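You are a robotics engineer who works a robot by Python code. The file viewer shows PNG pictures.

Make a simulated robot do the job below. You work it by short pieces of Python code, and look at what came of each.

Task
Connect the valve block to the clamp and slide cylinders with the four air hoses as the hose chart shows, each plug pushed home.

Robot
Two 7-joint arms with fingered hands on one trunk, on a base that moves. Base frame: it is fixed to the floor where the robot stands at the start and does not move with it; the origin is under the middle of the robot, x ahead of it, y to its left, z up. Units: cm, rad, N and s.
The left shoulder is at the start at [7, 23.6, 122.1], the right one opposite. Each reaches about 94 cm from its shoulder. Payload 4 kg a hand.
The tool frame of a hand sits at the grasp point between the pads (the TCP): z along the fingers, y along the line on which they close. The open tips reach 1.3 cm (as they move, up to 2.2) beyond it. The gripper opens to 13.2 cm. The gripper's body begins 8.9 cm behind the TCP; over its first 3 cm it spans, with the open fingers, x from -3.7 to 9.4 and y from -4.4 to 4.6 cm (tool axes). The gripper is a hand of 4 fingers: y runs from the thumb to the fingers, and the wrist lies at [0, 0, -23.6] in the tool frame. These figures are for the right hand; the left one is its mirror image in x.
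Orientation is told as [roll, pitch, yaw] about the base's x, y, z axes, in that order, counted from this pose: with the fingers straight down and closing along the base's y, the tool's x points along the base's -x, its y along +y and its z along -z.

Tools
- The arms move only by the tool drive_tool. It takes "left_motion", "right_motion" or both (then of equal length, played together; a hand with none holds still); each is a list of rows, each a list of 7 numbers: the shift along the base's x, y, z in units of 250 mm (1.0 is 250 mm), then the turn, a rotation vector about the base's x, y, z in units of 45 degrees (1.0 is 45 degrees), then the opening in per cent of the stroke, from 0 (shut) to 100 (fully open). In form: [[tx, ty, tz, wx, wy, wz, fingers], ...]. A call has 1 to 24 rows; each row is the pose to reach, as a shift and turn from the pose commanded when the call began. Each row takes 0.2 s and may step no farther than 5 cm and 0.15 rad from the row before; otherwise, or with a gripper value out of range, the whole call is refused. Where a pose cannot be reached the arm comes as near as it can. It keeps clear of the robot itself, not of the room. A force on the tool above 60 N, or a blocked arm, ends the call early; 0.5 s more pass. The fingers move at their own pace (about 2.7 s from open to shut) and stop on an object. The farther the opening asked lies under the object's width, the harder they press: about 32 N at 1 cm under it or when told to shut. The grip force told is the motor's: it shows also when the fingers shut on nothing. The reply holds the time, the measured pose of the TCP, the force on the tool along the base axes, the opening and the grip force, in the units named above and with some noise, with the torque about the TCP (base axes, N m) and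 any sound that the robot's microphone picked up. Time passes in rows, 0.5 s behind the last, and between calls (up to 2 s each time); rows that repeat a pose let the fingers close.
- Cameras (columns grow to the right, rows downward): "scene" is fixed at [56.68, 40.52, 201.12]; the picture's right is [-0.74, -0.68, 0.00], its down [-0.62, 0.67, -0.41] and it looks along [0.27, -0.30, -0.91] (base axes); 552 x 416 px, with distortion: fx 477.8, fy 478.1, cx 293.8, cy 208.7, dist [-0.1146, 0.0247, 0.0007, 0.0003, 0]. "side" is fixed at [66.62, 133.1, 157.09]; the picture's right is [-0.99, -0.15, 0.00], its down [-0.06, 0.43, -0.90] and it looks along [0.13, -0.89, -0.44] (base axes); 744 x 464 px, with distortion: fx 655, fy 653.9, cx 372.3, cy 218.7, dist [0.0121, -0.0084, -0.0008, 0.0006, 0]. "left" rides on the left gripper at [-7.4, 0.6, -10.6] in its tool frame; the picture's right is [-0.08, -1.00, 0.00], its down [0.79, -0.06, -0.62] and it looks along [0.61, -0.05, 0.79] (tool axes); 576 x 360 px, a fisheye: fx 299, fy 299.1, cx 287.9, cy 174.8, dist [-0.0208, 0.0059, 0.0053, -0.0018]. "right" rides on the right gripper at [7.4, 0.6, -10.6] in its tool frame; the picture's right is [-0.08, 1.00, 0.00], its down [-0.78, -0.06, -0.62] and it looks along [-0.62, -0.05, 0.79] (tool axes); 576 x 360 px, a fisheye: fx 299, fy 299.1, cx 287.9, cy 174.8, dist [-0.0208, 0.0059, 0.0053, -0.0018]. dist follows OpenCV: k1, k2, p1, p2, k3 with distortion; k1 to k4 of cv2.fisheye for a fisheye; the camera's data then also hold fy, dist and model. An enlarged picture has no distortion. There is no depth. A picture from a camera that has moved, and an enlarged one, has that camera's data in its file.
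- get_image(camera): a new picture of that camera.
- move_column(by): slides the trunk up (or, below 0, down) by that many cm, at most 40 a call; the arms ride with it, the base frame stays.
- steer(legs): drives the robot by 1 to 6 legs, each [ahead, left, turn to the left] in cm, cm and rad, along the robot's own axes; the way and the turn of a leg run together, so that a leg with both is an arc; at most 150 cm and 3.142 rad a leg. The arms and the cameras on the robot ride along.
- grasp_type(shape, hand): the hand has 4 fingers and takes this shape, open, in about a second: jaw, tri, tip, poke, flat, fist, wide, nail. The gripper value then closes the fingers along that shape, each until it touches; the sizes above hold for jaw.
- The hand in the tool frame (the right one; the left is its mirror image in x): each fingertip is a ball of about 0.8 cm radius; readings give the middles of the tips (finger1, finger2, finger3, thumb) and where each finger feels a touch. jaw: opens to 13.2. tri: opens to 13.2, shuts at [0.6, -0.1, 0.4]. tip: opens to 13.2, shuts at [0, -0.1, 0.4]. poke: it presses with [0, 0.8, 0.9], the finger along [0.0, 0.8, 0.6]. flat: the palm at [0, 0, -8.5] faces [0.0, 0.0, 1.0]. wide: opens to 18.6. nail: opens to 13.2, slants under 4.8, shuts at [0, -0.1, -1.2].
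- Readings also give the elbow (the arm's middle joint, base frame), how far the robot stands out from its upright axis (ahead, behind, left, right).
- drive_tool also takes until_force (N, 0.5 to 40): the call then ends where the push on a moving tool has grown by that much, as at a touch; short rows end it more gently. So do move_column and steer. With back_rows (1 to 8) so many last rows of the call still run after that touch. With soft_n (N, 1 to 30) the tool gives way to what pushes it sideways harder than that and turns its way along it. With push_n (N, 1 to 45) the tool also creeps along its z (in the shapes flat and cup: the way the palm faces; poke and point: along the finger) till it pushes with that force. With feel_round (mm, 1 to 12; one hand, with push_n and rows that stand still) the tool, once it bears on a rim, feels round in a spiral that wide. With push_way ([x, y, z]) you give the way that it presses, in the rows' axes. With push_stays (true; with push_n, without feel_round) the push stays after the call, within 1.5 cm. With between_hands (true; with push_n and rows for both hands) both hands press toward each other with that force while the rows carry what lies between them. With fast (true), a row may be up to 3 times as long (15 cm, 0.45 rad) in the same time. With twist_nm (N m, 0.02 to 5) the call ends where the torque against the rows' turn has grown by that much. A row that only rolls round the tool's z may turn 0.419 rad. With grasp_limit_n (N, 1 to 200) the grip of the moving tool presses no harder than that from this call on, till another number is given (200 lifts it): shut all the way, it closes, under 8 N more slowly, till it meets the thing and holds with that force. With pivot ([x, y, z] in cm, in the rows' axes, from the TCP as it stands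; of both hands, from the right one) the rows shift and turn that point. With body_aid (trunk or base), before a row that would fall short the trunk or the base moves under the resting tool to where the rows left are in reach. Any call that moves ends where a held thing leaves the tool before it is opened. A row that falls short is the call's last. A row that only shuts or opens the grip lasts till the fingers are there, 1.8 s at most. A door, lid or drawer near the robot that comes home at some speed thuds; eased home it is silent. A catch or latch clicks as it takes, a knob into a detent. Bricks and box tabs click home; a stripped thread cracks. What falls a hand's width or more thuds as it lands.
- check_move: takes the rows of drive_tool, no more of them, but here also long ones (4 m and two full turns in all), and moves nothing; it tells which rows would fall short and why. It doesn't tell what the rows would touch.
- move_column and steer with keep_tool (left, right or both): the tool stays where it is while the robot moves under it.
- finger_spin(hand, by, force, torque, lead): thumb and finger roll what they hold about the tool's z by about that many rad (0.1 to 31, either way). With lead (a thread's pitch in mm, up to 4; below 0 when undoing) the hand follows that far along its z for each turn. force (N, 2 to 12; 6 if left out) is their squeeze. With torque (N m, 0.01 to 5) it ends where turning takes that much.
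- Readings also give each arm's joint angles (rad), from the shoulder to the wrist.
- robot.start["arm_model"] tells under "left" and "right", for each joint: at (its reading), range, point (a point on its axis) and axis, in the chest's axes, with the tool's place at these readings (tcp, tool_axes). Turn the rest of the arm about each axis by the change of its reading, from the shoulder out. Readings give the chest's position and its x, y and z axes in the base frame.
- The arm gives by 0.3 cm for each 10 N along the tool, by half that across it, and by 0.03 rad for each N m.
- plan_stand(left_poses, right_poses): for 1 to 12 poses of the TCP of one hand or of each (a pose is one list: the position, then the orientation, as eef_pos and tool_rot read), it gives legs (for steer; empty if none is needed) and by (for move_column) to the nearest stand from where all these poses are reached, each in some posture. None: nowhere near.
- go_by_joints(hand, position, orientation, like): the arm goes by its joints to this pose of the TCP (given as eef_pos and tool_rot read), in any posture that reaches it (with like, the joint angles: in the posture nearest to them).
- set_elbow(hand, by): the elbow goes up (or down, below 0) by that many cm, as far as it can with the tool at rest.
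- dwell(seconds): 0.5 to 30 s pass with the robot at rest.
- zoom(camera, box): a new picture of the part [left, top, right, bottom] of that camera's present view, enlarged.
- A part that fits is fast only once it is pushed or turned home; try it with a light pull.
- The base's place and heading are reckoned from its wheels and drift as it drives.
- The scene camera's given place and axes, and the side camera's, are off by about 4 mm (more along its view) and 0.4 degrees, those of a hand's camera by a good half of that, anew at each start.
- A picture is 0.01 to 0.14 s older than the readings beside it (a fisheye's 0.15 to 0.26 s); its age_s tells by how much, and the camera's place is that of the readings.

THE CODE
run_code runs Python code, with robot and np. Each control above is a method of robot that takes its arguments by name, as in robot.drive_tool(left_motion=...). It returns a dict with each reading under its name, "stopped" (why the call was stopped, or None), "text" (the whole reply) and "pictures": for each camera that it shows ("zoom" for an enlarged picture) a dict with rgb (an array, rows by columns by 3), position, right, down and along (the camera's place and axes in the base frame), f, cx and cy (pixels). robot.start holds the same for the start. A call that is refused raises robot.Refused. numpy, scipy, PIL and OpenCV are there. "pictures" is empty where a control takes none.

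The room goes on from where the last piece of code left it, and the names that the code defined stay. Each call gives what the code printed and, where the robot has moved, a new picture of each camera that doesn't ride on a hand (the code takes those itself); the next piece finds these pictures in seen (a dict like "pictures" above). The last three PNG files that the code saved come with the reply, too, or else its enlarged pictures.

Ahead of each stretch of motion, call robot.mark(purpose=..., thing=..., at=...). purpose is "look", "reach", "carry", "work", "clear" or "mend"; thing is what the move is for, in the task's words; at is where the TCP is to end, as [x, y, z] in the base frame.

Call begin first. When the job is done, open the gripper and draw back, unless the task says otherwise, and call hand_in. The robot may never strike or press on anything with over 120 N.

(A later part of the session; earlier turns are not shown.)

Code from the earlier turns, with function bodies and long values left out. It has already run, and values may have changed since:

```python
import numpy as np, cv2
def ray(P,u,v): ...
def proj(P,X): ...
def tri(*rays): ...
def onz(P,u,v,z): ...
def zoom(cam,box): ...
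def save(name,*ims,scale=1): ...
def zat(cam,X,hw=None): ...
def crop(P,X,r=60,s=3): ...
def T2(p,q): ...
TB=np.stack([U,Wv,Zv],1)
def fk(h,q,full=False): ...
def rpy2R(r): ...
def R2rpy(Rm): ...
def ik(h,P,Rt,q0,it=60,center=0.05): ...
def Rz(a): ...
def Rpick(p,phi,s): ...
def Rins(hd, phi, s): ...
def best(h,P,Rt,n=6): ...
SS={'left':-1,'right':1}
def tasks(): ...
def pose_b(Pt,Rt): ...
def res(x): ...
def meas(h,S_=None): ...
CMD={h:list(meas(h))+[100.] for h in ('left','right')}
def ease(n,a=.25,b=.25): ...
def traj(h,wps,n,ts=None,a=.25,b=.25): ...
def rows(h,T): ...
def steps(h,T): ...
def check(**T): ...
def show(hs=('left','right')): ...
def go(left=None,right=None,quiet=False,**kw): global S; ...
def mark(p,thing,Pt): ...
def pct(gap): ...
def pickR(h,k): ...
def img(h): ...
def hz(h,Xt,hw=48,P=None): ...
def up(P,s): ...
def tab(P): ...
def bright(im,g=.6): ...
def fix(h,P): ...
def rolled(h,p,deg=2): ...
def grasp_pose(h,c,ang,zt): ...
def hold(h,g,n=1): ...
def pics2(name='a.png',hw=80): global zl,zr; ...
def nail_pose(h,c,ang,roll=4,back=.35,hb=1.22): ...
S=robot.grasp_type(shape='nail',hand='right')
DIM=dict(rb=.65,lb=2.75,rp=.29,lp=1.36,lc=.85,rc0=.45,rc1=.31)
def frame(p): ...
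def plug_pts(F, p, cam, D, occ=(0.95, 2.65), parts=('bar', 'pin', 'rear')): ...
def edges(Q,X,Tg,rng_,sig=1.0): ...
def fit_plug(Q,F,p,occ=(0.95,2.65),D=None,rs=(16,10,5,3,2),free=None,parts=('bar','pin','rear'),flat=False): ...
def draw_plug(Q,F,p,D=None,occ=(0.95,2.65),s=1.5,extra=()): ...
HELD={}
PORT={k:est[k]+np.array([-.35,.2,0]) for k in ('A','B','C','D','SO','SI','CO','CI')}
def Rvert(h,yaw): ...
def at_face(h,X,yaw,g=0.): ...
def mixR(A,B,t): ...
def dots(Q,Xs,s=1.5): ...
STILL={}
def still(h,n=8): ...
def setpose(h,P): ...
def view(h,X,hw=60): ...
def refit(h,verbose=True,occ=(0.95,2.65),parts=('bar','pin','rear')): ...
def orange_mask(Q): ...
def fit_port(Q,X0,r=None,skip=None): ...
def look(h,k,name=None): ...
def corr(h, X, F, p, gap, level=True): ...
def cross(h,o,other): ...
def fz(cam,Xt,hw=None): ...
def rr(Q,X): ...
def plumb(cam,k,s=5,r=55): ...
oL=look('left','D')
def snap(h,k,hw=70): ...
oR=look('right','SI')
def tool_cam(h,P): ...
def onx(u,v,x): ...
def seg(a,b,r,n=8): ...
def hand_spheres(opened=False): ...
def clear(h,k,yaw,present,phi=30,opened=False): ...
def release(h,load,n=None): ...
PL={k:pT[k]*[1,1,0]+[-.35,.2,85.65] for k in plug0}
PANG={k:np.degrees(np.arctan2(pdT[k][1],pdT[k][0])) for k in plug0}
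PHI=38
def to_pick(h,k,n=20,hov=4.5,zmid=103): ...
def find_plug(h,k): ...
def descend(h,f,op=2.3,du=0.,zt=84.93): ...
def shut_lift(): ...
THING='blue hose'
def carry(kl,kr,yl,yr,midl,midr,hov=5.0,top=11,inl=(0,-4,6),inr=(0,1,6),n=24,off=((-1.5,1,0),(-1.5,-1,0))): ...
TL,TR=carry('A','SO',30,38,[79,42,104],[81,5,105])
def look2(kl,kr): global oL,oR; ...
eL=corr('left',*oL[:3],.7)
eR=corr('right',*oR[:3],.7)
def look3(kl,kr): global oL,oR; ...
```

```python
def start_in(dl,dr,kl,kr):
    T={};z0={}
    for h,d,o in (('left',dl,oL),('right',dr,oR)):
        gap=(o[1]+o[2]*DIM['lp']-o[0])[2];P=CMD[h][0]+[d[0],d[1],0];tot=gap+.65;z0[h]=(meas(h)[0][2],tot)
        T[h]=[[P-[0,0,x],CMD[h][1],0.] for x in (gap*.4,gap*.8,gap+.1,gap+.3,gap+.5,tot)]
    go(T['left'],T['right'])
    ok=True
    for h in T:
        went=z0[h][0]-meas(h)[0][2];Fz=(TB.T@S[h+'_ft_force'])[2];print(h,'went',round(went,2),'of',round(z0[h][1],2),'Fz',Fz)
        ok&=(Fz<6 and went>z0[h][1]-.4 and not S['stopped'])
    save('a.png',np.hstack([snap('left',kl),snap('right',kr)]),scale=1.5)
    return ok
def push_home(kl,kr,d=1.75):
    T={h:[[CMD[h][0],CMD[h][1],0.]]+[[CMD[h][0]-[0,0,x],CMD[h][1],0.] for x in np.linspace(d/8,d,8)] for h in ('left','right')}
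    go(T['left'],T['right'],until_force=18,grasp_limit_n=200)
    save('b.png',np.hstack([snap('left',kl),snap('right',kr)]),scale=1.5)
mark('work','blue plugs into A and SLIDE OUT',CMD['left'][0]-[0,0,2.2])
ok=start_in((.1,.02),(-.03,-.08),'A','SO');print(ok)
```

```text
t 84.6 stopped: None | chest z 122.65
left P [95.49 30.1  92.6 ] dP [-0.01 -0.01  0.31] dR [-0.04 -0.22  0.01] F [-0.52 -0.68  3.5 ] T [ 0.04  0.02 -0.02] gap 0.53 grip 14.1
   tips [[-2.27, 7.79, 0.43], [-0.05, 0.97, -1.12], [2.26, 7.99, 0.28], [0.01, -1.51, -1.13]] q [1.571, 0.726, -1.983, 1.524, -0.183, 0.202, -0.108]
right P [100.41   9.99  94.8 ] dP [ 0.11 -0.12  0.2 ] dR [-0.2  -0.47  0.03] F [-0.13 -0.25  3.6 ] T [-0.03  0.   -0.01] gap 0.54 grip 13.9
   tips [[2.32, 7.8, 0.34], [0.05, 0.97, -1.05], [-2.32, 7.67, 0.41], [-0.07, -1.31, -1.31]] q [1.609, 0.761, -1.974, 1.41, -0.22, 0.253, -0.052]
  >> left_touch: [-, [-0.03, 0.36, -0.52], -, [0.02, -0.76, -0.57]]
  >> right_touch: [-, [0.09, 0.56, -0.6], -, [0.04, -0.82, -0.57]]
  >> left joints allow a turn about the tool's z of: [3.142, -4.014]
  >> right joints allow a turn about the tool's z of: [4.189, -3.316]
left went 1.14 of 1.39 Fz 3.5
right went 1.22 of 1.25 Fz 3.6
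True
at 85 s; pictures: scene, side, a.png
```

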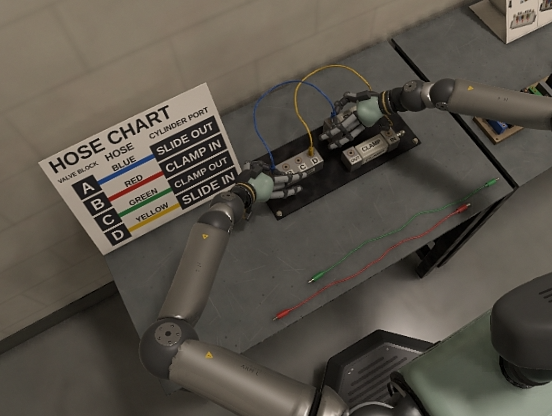

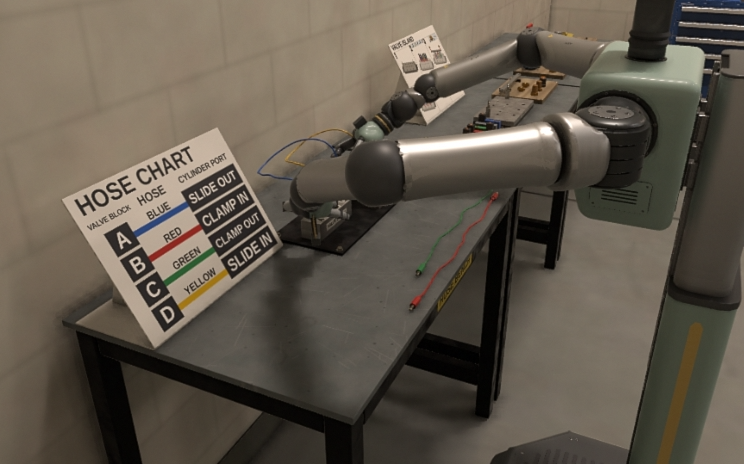

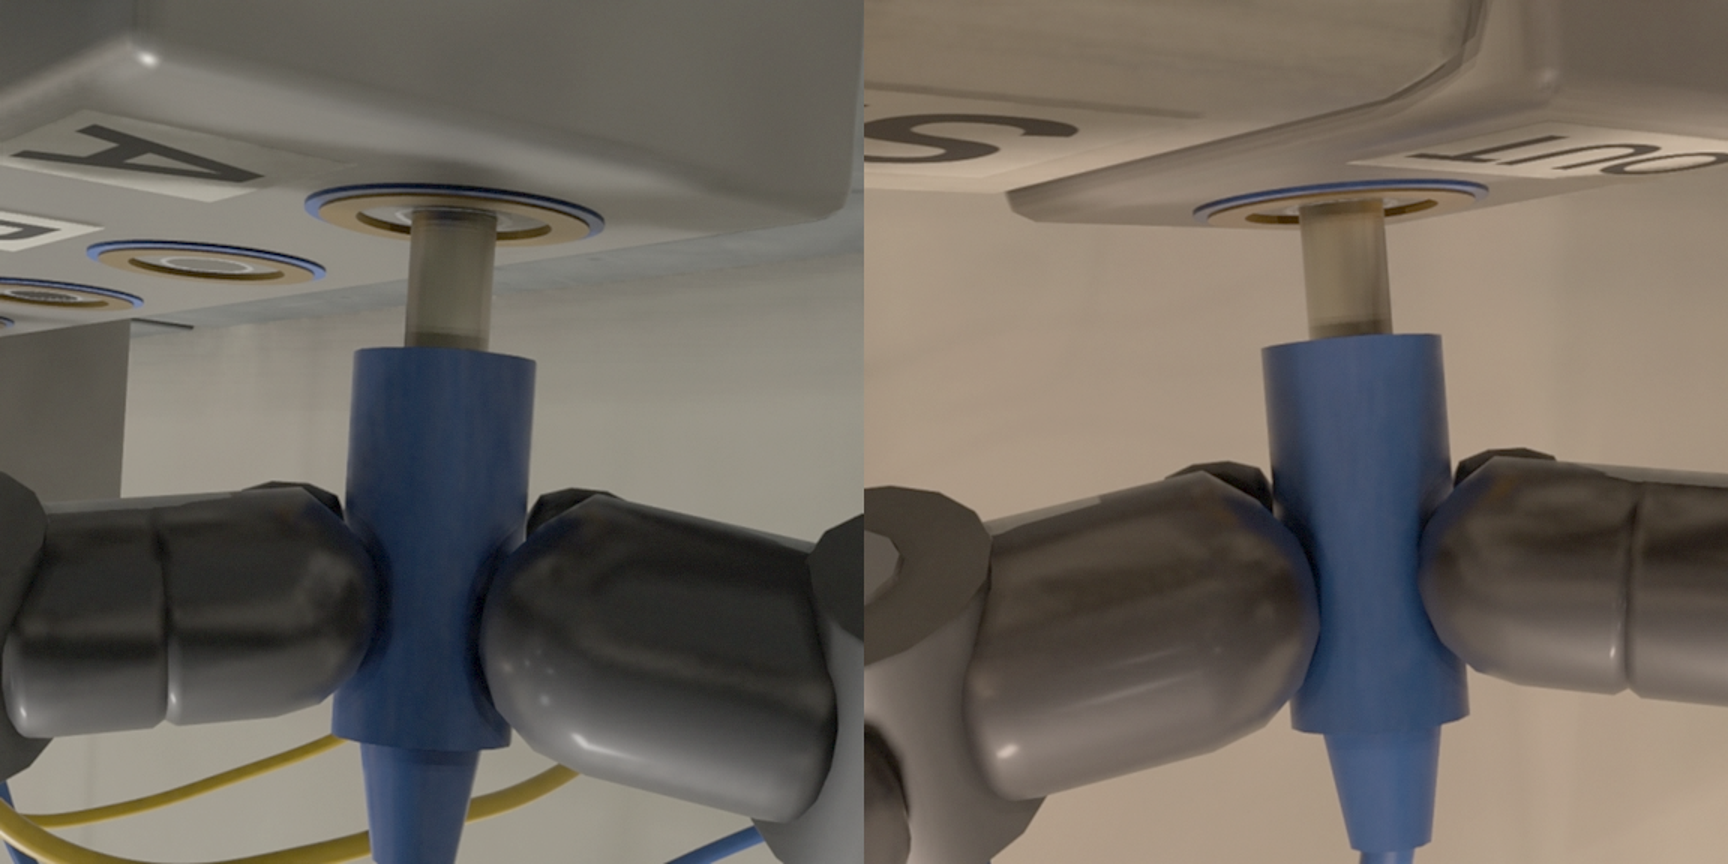

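```python
push_home('A','SO',1.8)
```

```text
t 86.8 stopped: None | chest z 122.6
left P [95.39 30.08 91.6 ] dP [-0.11 -0.03  1.11] dR [-0.42 -0.71 -0.12] F [-1.58  1.4  15.7 ] T [0.03 0.06 0.  ] gap 0.4 grip 32.2
   tips [[-2.28, 7.82, 0.38], [-0.05, 0.97, -1.12], [2.3, 7.79, 0.26], [0.01, -1.39, -1.19]] q [1.539, 0.714, -1.981, 1.499, -0.159, 0.204, -0.126]
right P [100.4   10.12  93.8 ] dP [0.1  0.01 1.  ] dR [ 0.01 -0.93 -0.02] F [ 0.2  -0.99 11.6 ] T [-0.01  0.05  0.02] gap 0.35 grip 31.9
   tips [[2.28, 7.75, 0.24], [0.05, 0.97, -1.05], [-2.34, 7.79, 0.35], [-0.07, -1.31, -1.31]] q [1.576, 0.749, -1.972, 1.384, -0.195, 0.257, -0.068]
  >> left_touch: [-, [-0.28, 0.39, -0.43], -, [-0.12, -0.72, -0.43]]
  >> right_touch: [-, [0.26, 0.5, -0.31], -, [0.07, -0.72, -0.34]]
  >> left joints allow a turn about the tool's z of: [3.142, -4.189]
  >> right joints allow a turn about the tool's z of: [4.363, -3.316]
  >> heard: snap, snap
at 87 s; pictures: scene, side, b.png
```

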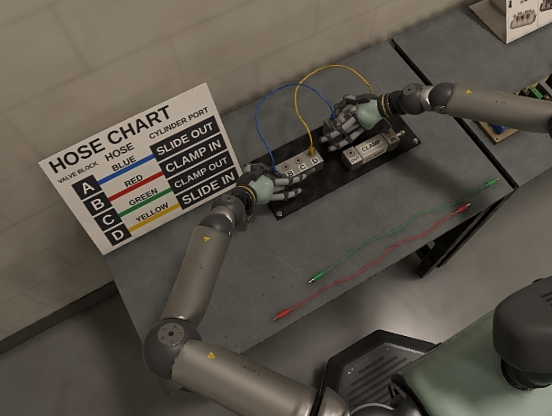

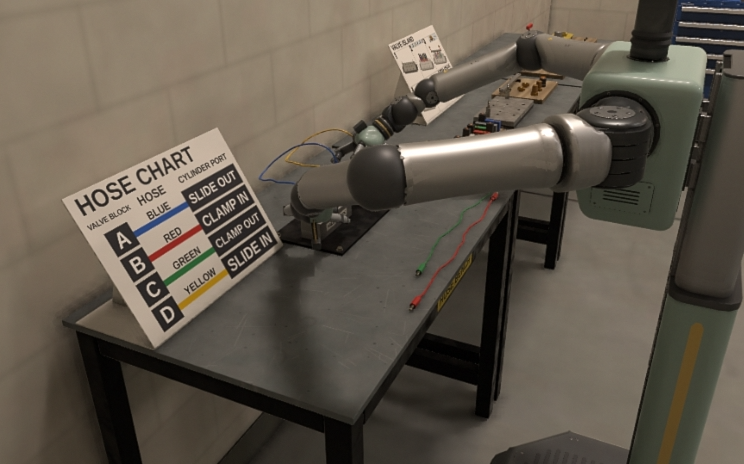

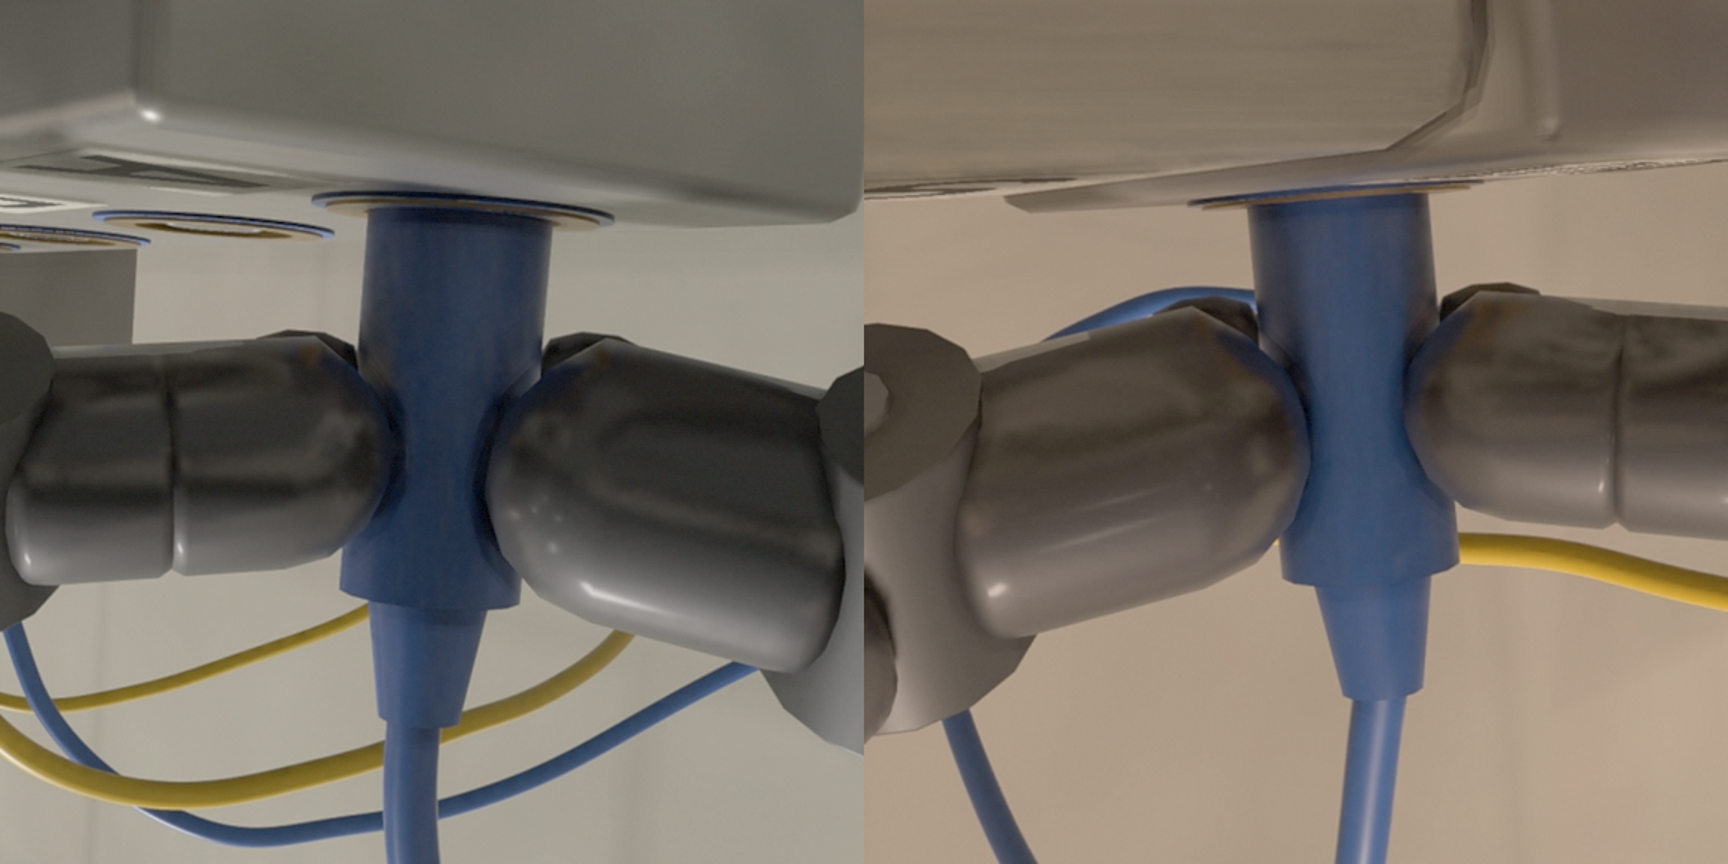

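```python
mark('clear','blue plugs in A and SLIDE OUT',CMD['left'][0]+[0,0,1]-2.6*CMD['left'][1][:,2])
go(release('left',1.0),release('right',.9))
save('a.png',np.hstack([snap('left','A'),snap('right','SO')]),scale=1.5)
PH={'left':40,'right':38};ROLL=1.5
def npose(h,c,ang,back=.4):
    global PHI
    PHI=PH[h];return nail_pose(h,c,ang,roll=ROLL,hb=1.12,back=back)
def to_pick(h,k,n=20,hov=4.5,zmid=103,out=(-2.5,0,2.5)):
    g=npose(h,PL[k],PANG[k]);c=CMD[h];e=g[0]+[0,0,hov]
    w1=c[0]-2.5*c[1][:,2]+out;mid=(w1+e)/2;mid[2]=zmid;mid[0]-=1.5
    return traj(h,[(w1,mixR(c[1],g[1],.03),pct(2.6)),(mid,mixR(c[1],g[1],.5),pct(2.6)),(e,g[1],pct(2.5))],n,ts=[.13,.52,1],a=.15),g
for k in ('G1','R1'): PL[k]=PL[k]+[.1,-.05,0]
for k in ('G2','R2'): PL[k]=PL[k]+[.1,-.15,0]
TL,gl=to_pick('left','G1');TR,gr=to_pick('right','G2',zmid=105)
check(left=TL+[[gl[0],gl[1],19]],right=TR+[[gr[0],gr[1],19]])
```

```text
t 90.4 stopped: None | chest z 122.89
left P [94.38 32.16 92.95] dP [-0.02  0.19  0.02] dR [ 0.01 -0.08  0.09] F [-1.01  0.21  0.4 ] T [ 0.03 -0.02 -0.02] gap 2.59 grip 0.0
   tips [[-2.32, 10.22, -1.1], [-0.03, 2.14, -0.99], [2.24, 9.99, -1.0], [0.03, -2.29, -1.21]] q [1.59, 0.785, -2.0, 1.578, -0.183, 0.208, -0.12]
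right P [98.95  8.27 95.27] dP [-0.03 -0.14  0.12] dR [-0.29 -0.31 -0.16] F [-0.71  0.62 -0.6 ] T [-0.02  0.03 -0.02] gap 2.68 grip 0.1
   tips [[2.32, 10.03, -1.0], [-0.04, 2.1, -1.05], [-2.33, 10.21, -1.13], [-0.04, -2.21, -1.29]] q [1.63, 0.819, -1.995, 1.47, -0.216, 0.253, -0.063]
  >> left joints allow a turn about the tool's z of: [3.142, -3.491]
  >> right joints allow a turn about the tool's z of: [4.014, -3.142]
left steps (np.float64(4.5), 0.132)
right steps (np.float64(4.5), 0.131)
right hand would fall short: row 20 (row 20: joint 3, 5 at its end (1 is at the shoulder); short by 0.4 cm and 0.017 rad; another posture of the arm reaches the last pose; with body_aid the robot looks for a place from which the rows are in reach)
left fingertips at the last pose, as now bent (base frame): [[65.0, 18.0, 87.9], [72.0, 13.8, 86.1], [64.0, 14.8, 84.8], [76.1, 12.2, 86.1]]
right fingertips at the last pose, as now bent (base frame): [[46.4, -36.9, 87.6], [54.5, -37.7, 86.1], [47.4, -33.3, 85.0], [58.7, -39.0, 86.2]]
at 90 s; pictures: scene, side, a.png
```

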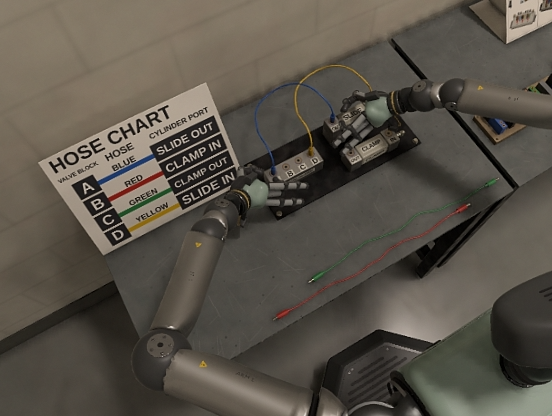

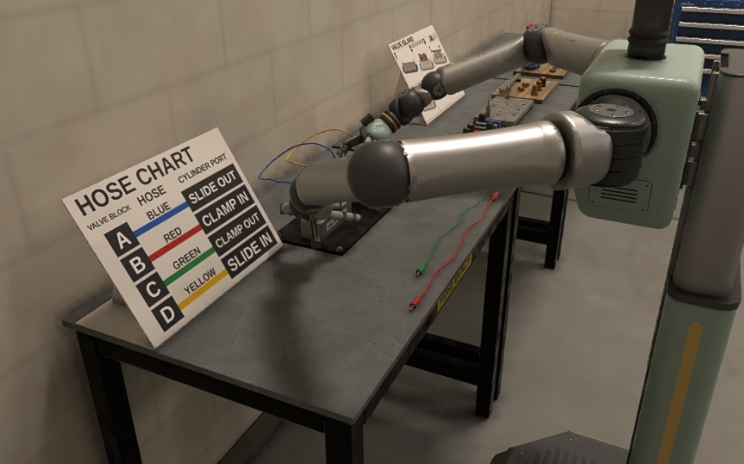

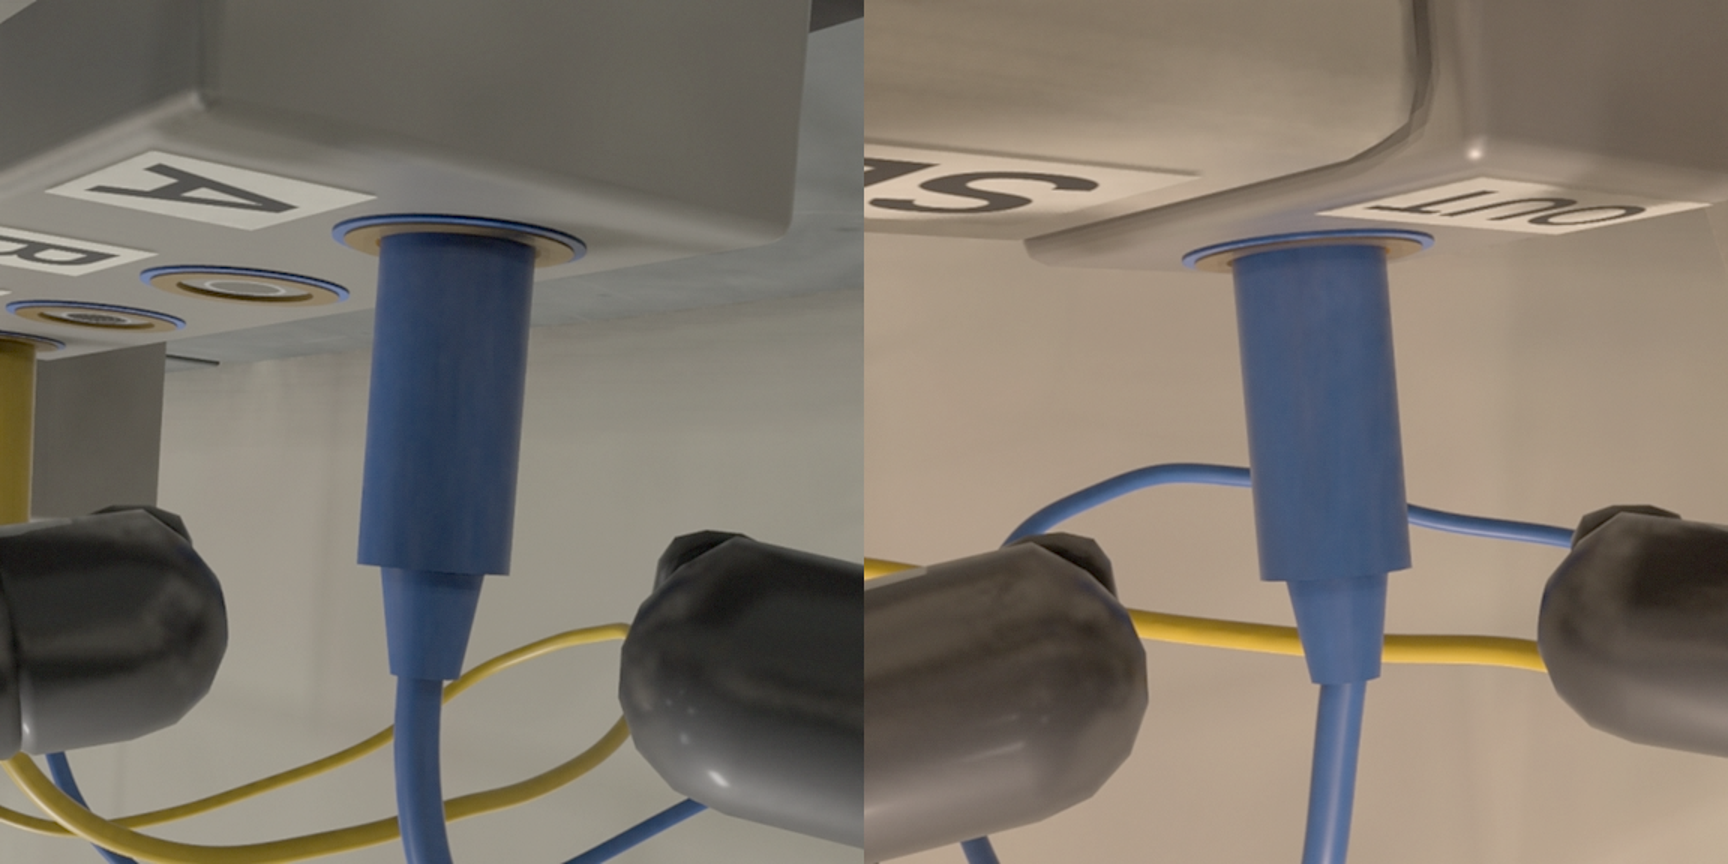

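```python
for ph in (36,35,34):
    PH['right']=ph
    TR,gr=to_pick('right','G2',zmid=105,hov=4.0)
    t=robot.check_move(left_motion=rows('left',TL+[[gl[0],gl[1],19]]),right_motion=rows('right',TR+[[gr[0],gr[1],19]]))['text'].split('\n')[0];print(ph,t)
    if t.startswith('every'): break
```

```text
36 every row is in reach
at 90 s; pictures: scene, side
```

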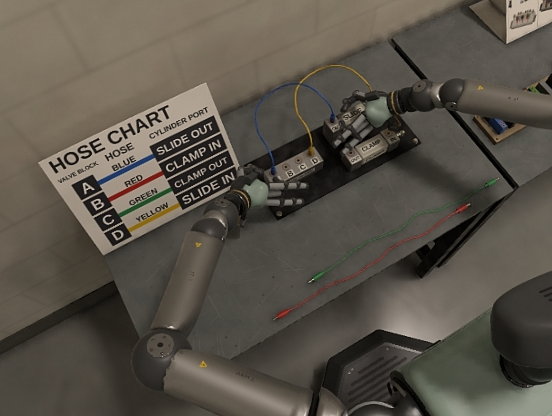

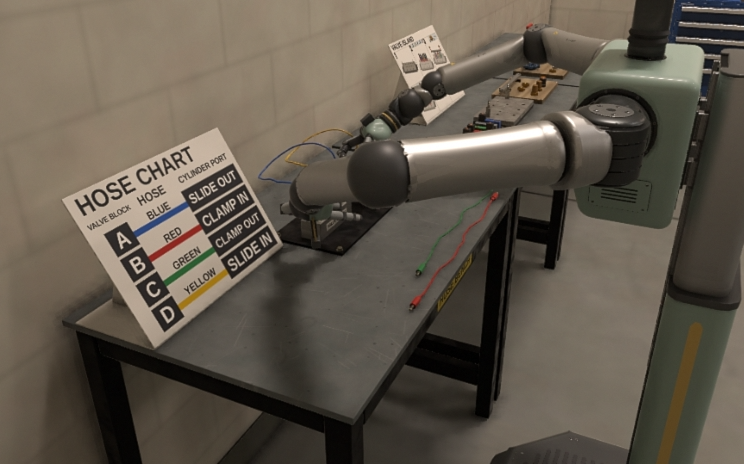

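```python
PH['right']=35
TR,gr=to_pick('right','G2',zmid=105,hov=4.0);TL,gl=to_pick('left','G1',hov=4.0)
mark('reach','green hose plugs',gl[0])
go(TL,TR)
fl=find_plug('left','G1');fr=find_plug('right','G2');save('a.png',np.hstack([fl[2],fr[2]]))
save('b.png',np.hstack([bright(STILL['left']['full']['rgb']),bright(STILL['right']['full']['rgb'])]),scale=1.4)
```

```text
t 95.5 stopped: None | chest z 122.64
left P [66.79 34.91 89.21] dP [-0.08  0.1   0.07] dR [-0.14  0.31 -0.27] F [-0.15  0.16 -0.8 ] T [-0.01  0.02 -0.03] gap 2.5 grip 0.0
   tips [[-2.32, 10.22, -1.1], [-0.04, 1.99, -1.03], [2.24, 9.99, -1.0], [0.01, -2.18, -1.15]] q [2.002, -0.295, -2.323, 1.787, -1.342, 0.471, 0.155]
right P [ 65.33 -20.63  89.33] dP [0.15 0.02 0.26] dR [ 0.15 -0.19  0.08] F [-0.26 -0.5  -0.1 ] T [ 0.   -0.01 -0.05] gap 2.59 grip 0.0
   tips [[2.34, 10.0, -0.98], [-0.06, 2.02, -1.13], [-2.33, 10.21, -1.13], [-0.06, -2.2, -1.3]] q [2.086, 0.717, -2.564, 2.152, -1.435, -0.15, -0.264]
  >> left joints allow a turn about the tool's z of: [0.873, -2.793]
  >> right joints allow a turn about the tool's z of: [3.142, -2.618]
left G1 centre [67.08 34.28 85.62] was [66.99 34.43 85.65] ang 94.3 res 0.07 | tool cam [66.96 35.02 89.06] read [66.79 34.91 89.21] cmd [66.86 34.82 89.14]
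right G2 centre [ 65.26 -20.58  85.62] was [ 65.34 -20.36  85.65] ang -90.8 res 0.68 | tool cam [ 65.29 -20.82  89.19] read [ 65.33 -20.63  89.33] cmd [ 65.18 -20.65  89.07]
at 96 s; pictures: scene, side, a.png, b.png
```

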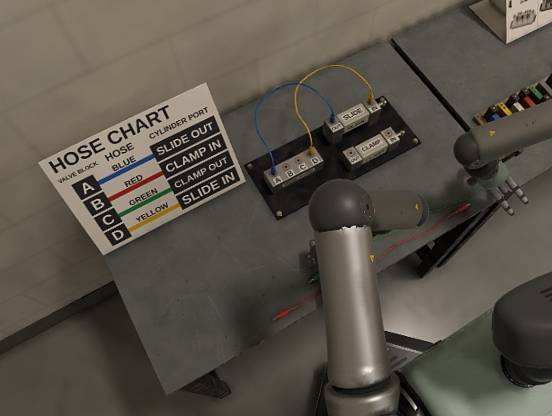

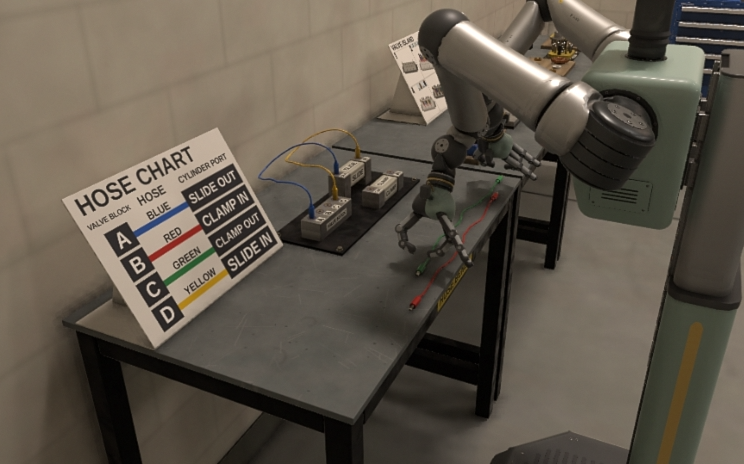

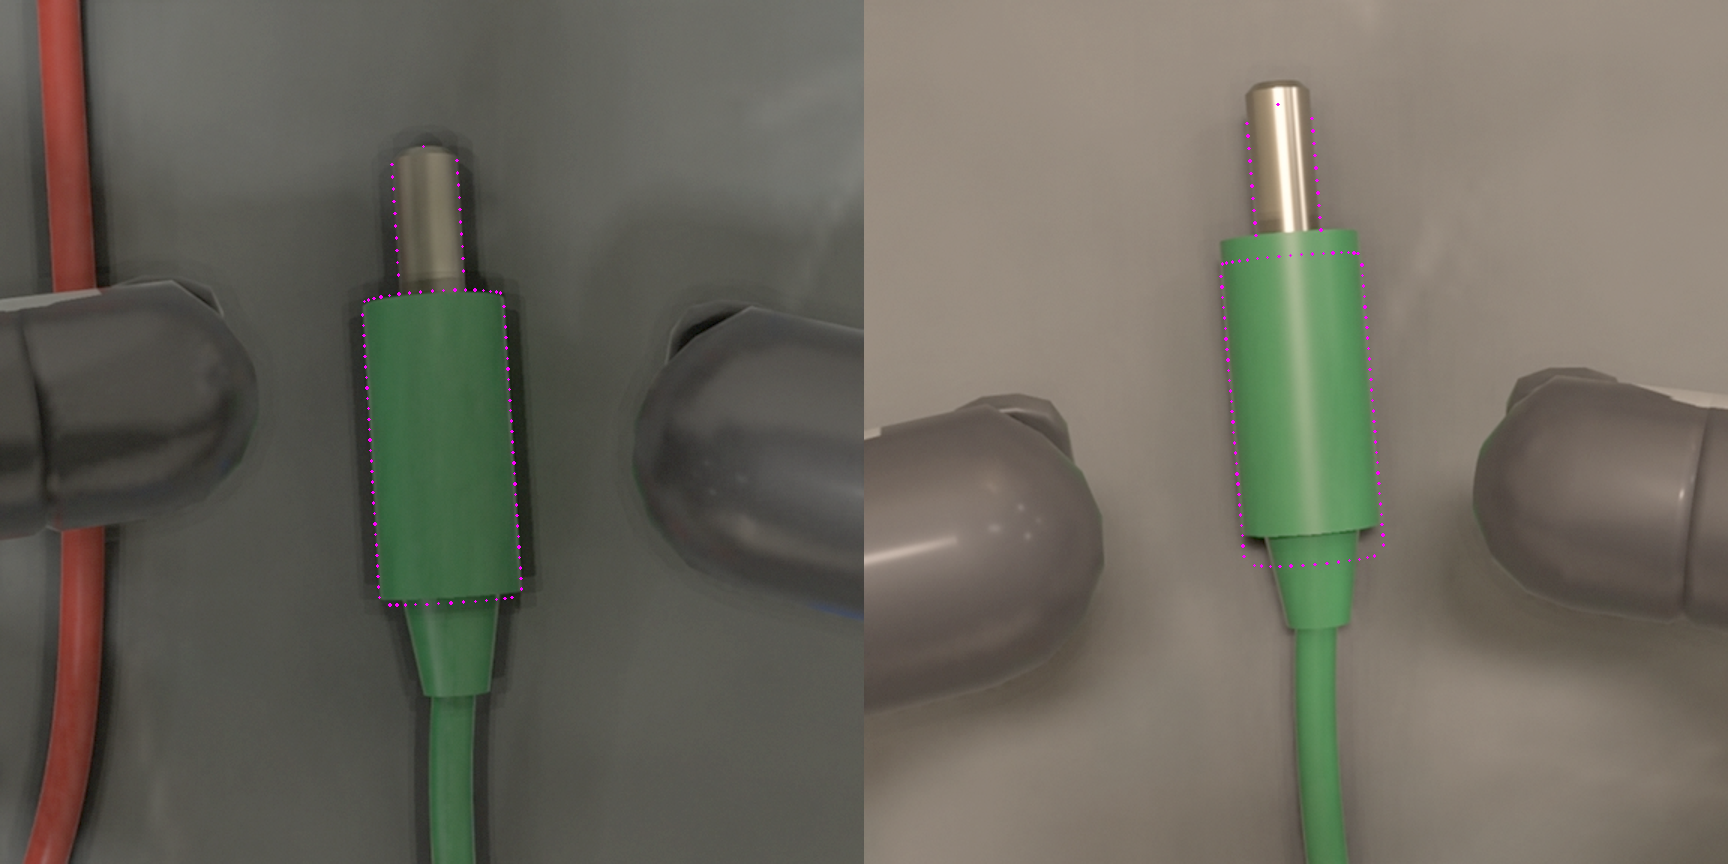

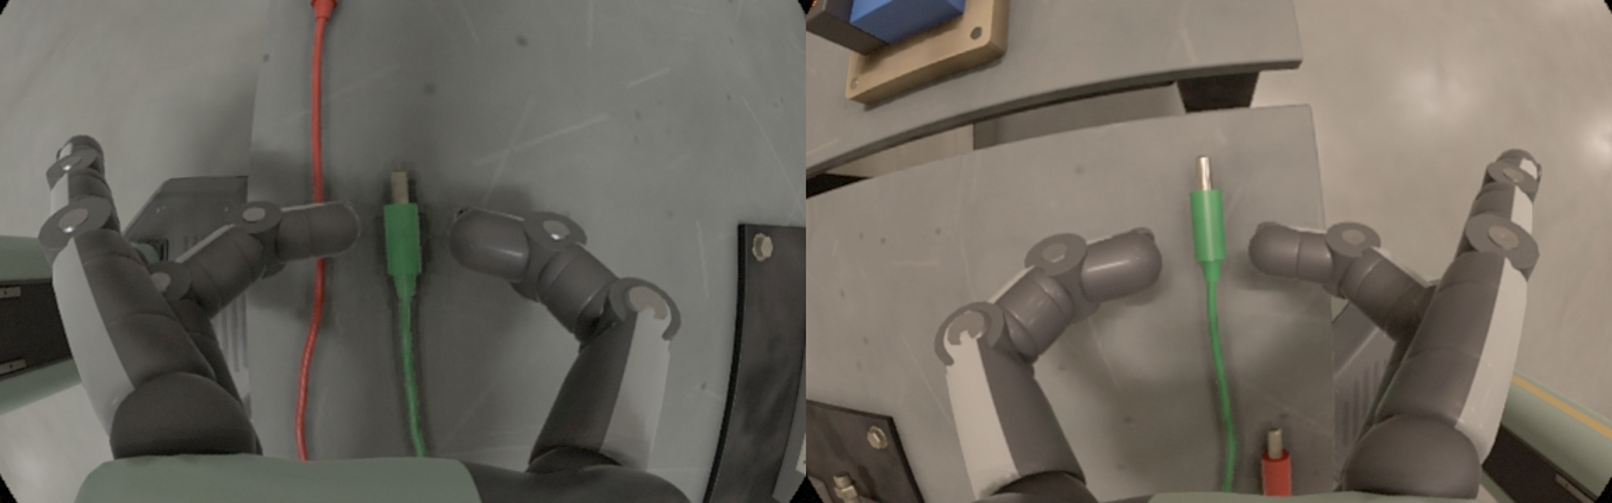

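```python
PL['G2']=np.array([65.26,-20.82,85.65]);fr=find_plug('right','G2')
def descend(h,f,op=2.3,du=0.,zt=84.9):
    g=npose(h,f[0],f[1]);P=g[0]+[du,0,0]+(CMD[h][0]-STILL[h]['P'])*[.7,.7,0];P[2]=zt
    return traj(h,[(P+[0,0,1.3],g[1],pct(op))],3,b=.05)+[[P+[0,0,dz],g[1],pct(op)] for dz in (.6,.2,0,0)]
TL=descend('left',fl);TR=descend('right',fr,2.3,.12)
t=robot.check_move(left_motion=rows('left',TL),right_motion=rows('right',TR))['text'].split('\n')[0];print(t)
def shut_lift():
    go(hold('left',0,2),hold('right',0,2),grasp_limit_n=6)
    mark('carry',THING,CMD['left'][0]+[0,0,2.4])
    go(*[[[CMD[h][0]+[0,0,dz],CMD[h][1],0.] for dz in (.5,1.2,2.0,2.4)] for h in ('left','right')],grasp_limit_n=15)
    o=[]
    for h in ('left','right'):
        ph=np.radians(PH[h]-1);HELD[h]=(np.array([SS[h]*1.0,-.22,.5]),np.array([SS[h]*np.cos(ph),-.02,np.sin(ph)]))
        still(h,1);refit(h,False);o.append(draw_plug(*refit(h)))
    save('b.png',np.hstack(o))
THING='green hose'
if t.startswith('every'):
    mark('reach','green hose plugs',TL[-1][0])
    go(TL,TR);pics2('a.png')
    ok=all(1<(TB.T@S[h+'_ft_force'])[2]<10 and meas(h)[0][2]<85.4 for h in ('left','right'));print(ok)
    if ok: shut_lift()
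```

```text
right G2 centre [ 65.25 -20.82  85.62] was [ 65.26 -20.82  85.65] ang -90.8 res 1.21 | tool cam [ 65.29 -20.82  89.19] read [ 65.33 -20.63  89.33] cmd [ 65.18 -20.65  89.07]
every row is in reach
t 97.1 stopped: None | chest z 122.86
left P [66.95 34.55 85.1 ] dP [0.11 0.04 0.2 ] dR [-0.05  0.03 -0.12] F [0.1  1.71 4.7 ] T [-0.01 -0.09  0.02] gap 2.37 grip 0.1
   tips [[-2.32, 10.22, -1.1], [-0.04, 1.99, -1.03], [2.32, 10.26, -1.2], [0.02, -2.06, -1.2]] q [1.878, -0.323, -2.389, 1.649, -1.335, 0.485, 0.201]
right P [ 65.31 -20.94  85.07] dP [0.16 0.06 0.17] dR [ 0.09 -0.09  0.34] F [-0.27 -0.82  0.4 ] T [ 0.01 -0.02 -0.03] gap 2.27 grip 0.0
   tips [[2.28, 10.18, -1.19], [-0.06, 2.02, -1.13], [-2.33, 10.21, -1.13], [-0.11, -2.1, -1.35]] q [1.958, 0.712, -2.562, 2.093, -1.391, -0.248, -0.274]
  >> left_touch: [-, -, -, [0.61, -1.68, -0.27]]
  >> right_touch: [-, -, -, [-0.58, -1.44, -0.38]]
  >> left joints allow a turn about the tool's z of: [0.698, -2.793]
  >> right joints allow a turn about the tool's z of: [3.316, -2.618]
False
at 97 s; pictures: scene, side, a.png
```

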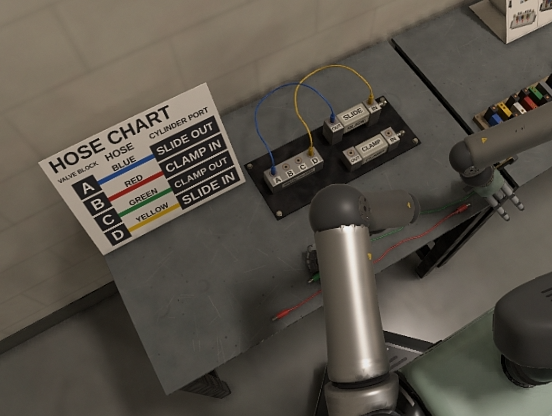

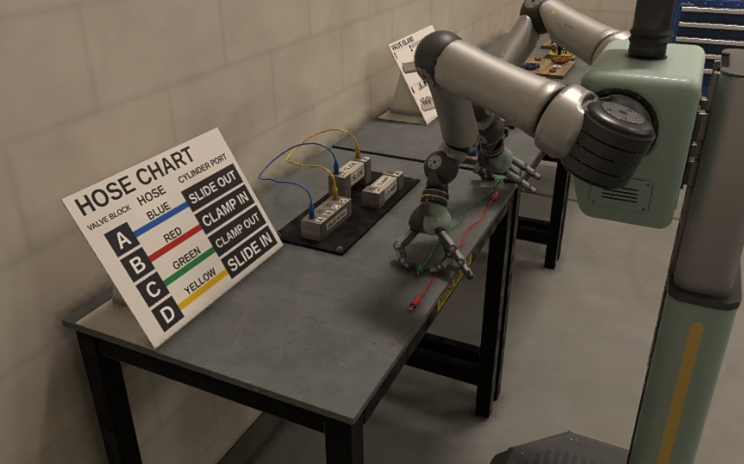

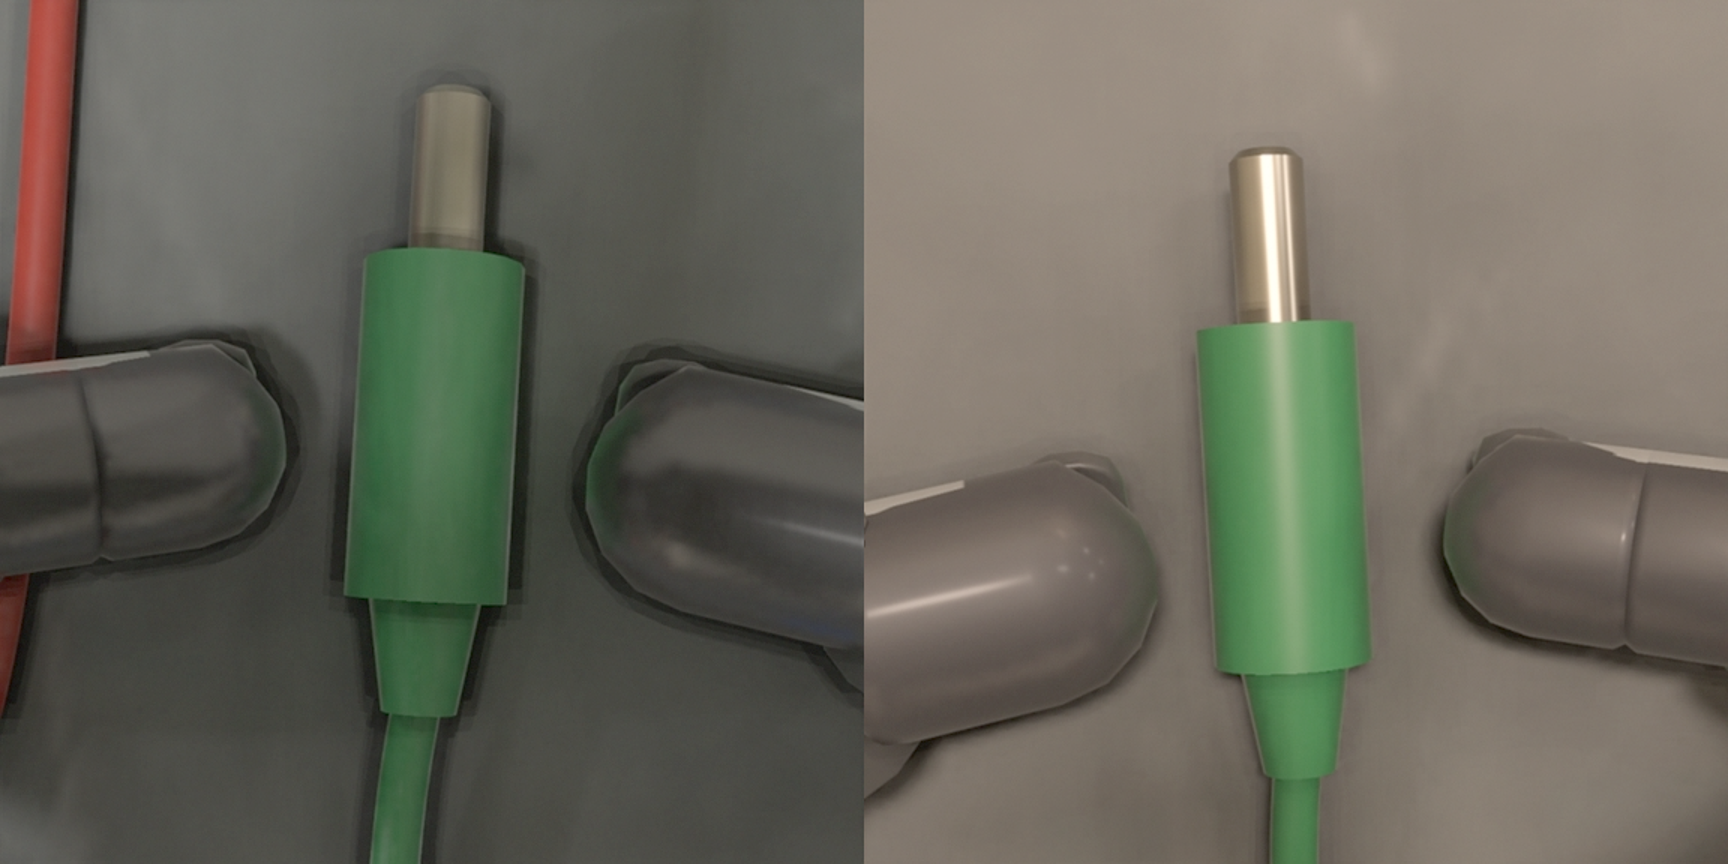

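```python
Pr=CMD['right'][0]+[0,0,-.18]
go([CMD['left']]+hold('left',0,2),[[Pr,CMD['right'][1],pct(2.3)]]+[[Pr,CMD['right'][1],0.]]*2,grasp_limit_n=6)
def lift():
    mark('carry',THING,CMD['left'][0]+[0,0,2.4])
    go(*[[[CMD[h][0]+[0,0,dz],CMD[h][1],0.] for dz in (.5,1.2,2.0,2.4)] for h in ('left','right')],grasp_limit_n=15)
    o=[]
    for h in ('left','right'):
        ph=np.radians(PH[h]-1);HELD[h]=(np.array([SS[h]*1.0,-.22,.5]),np.array([SS[h]*np.cos(ph),-.02,np.sin(ph)]))
        still(h,1);refit(h,False);o.append(draw_plug(*refit(h)))
    save('b.png',np.hstack(o))
lift()
for yaw in (0,5,10,15): print(yaw,clear('left','C',yaw,['A','D'],phi=36),clear('left','C',yaw,['A','D'],phi=36,opened=True))
for yaw in (30,35,40): print(yaw,clear('right','CO',yaw,['SO','SI','D'],phi=30))
```

```text
t 99.0 stopped: None | chest z 122.85
left P [66.97 34.59 85.04] dP [0.13 0.08 0.14] dR [-0.05  0.03 -0.23] F [ 0.47 -0.17  3.  ] T [-0.02 -0.07  0.01] gap 0.76 grip 5.6
   tips [[-2.28, 9.12, -0.32], [-0.01, 1.06, -1.14], [2.32, 9.11, -0.37], [-0.05, -1.54, -1.32]] q [1.876, -0.321, -2.389, 1.649, -1.333, 0.485, 0.201]
right P [ 65.31 -20.95  84.99] dP [0.16 0.05 0.27] dR [ 0.15 -0.23  0.32] F [ 0.84 -0.68  4.1 ] T [ 0.07 -0.06 -0.05] gap 0.85 grip 6.4
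   tips [[2.37, 9.06, -0.29], [-0.04, 1.02, -1.11], [-2.28, 8.97, -0.35], [0.02, -1.46, -1.41]] q [1.957, 0.714, -2.562, 2.089, -1.389, -0.251, -0.276]
  >> left_mean force: [0.64, -0.13, 3.37]
  >> left_touch: [-, [0.08, 0.42, -0.91], -, [0.35, -0.92, -0.89]]
  >> right_mean force: [0.9, -0.87, 3.68]
  >> right_touch: [-, [-0.16, 0.4, -0.98], -, [-0.32, -0.95, -0.86]]
  >> left joints allow a turn about the tool's z of: [0.698, -2.793]
  >> right joints allow a turn about the tool's z of: [3.316, -2.618]
t 100.2 stopped: None | chest z 122.85
left P [66.92 34.62 87.26] dP [ 0.08  0.11 -0.04] dR [-0.17  0.2  -0.31] F [-0.66  0.11 -0.1 ] T [ 0.01 -0.03  0.01] gap 0.62 grip 6.4
   tips [[-2.25, 7.78, 0.4], [0.03, 0.83, -1.07], [2.29, 7.83, 0.42], [-0.01, -1.58, -1.31]] q [1.929, -0.3, -2.353, 1.688, -1.354, 0.51, 0.19]
right P [ 65.24 -21.1   87.19] dP [ 0.09 -0.1   0.07] dR [ 0.15 -0.04  0.36] F [0.39 0.43 0.3 ] T [ 0.01 -0.05 -0.01] gap 0.66 grip 6.5
   tips [[2.27, 7.86, 0.34], [-0.04, 1.02, -1.11], [-2.21, 7.82, 0.3], [0.01, -1.5, -1.25]] q [2.018, 0.737, -2.552, 2.128, -1.428, -0.215, -0.284]
  >> left_touch: [-, [0.1, 0.35, -0.77], -, [0.15, -0.85, -1.01]]
  >> right_touch: [-, [-0.14, 0.57, -0.87], -, [-0.23, -0.79, -1.04]]
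  >> left joints allow a turn about the tool's z of: [0.873, -2.793]
  >> right joints allow a turn about the tool's z of: [3.316, -2.618]
left F [67.47 35.7  87.74] p% [-6.24 99.79  1.94] res 0.15 tool [-1.05 -0.34  0.35] [-77.87  -0.68  62.73] phi 38.9
right F [ 65.36 -22.31  87.45] p% [  -0.04 -100.      0.69] res 0.09 tool [ 1.05 -0.19  0.41] [82.52 -0.69 56.48] phi 34.4
0 0.7 palm-A (hose -1.0 palm-A) 0.7 palm-A (hose -1.0 palm-A)
5 0.7 palm-A (hose -1.1 palm-A) 0.7 palm-A (hose -1.1 palm-A)
10 0.8 palm-A (hose -1.0 palm-A) 0.8 palm-A (hose -1.0 palm-A)
15 0.9 palm-A (hose -1.2 palm-A) 0.9 palm-A (hose -1.2 palm-A)
30 2.3 cam-clamp (hose 6.9 thumb-SO)
35 2.5 palm-clamp (hose 7.2 thumb-SO)
40 2.6 palm-clamp (hose 7.5 thumb-SO)
at 100 s; pictures: scene, side, b.png
```

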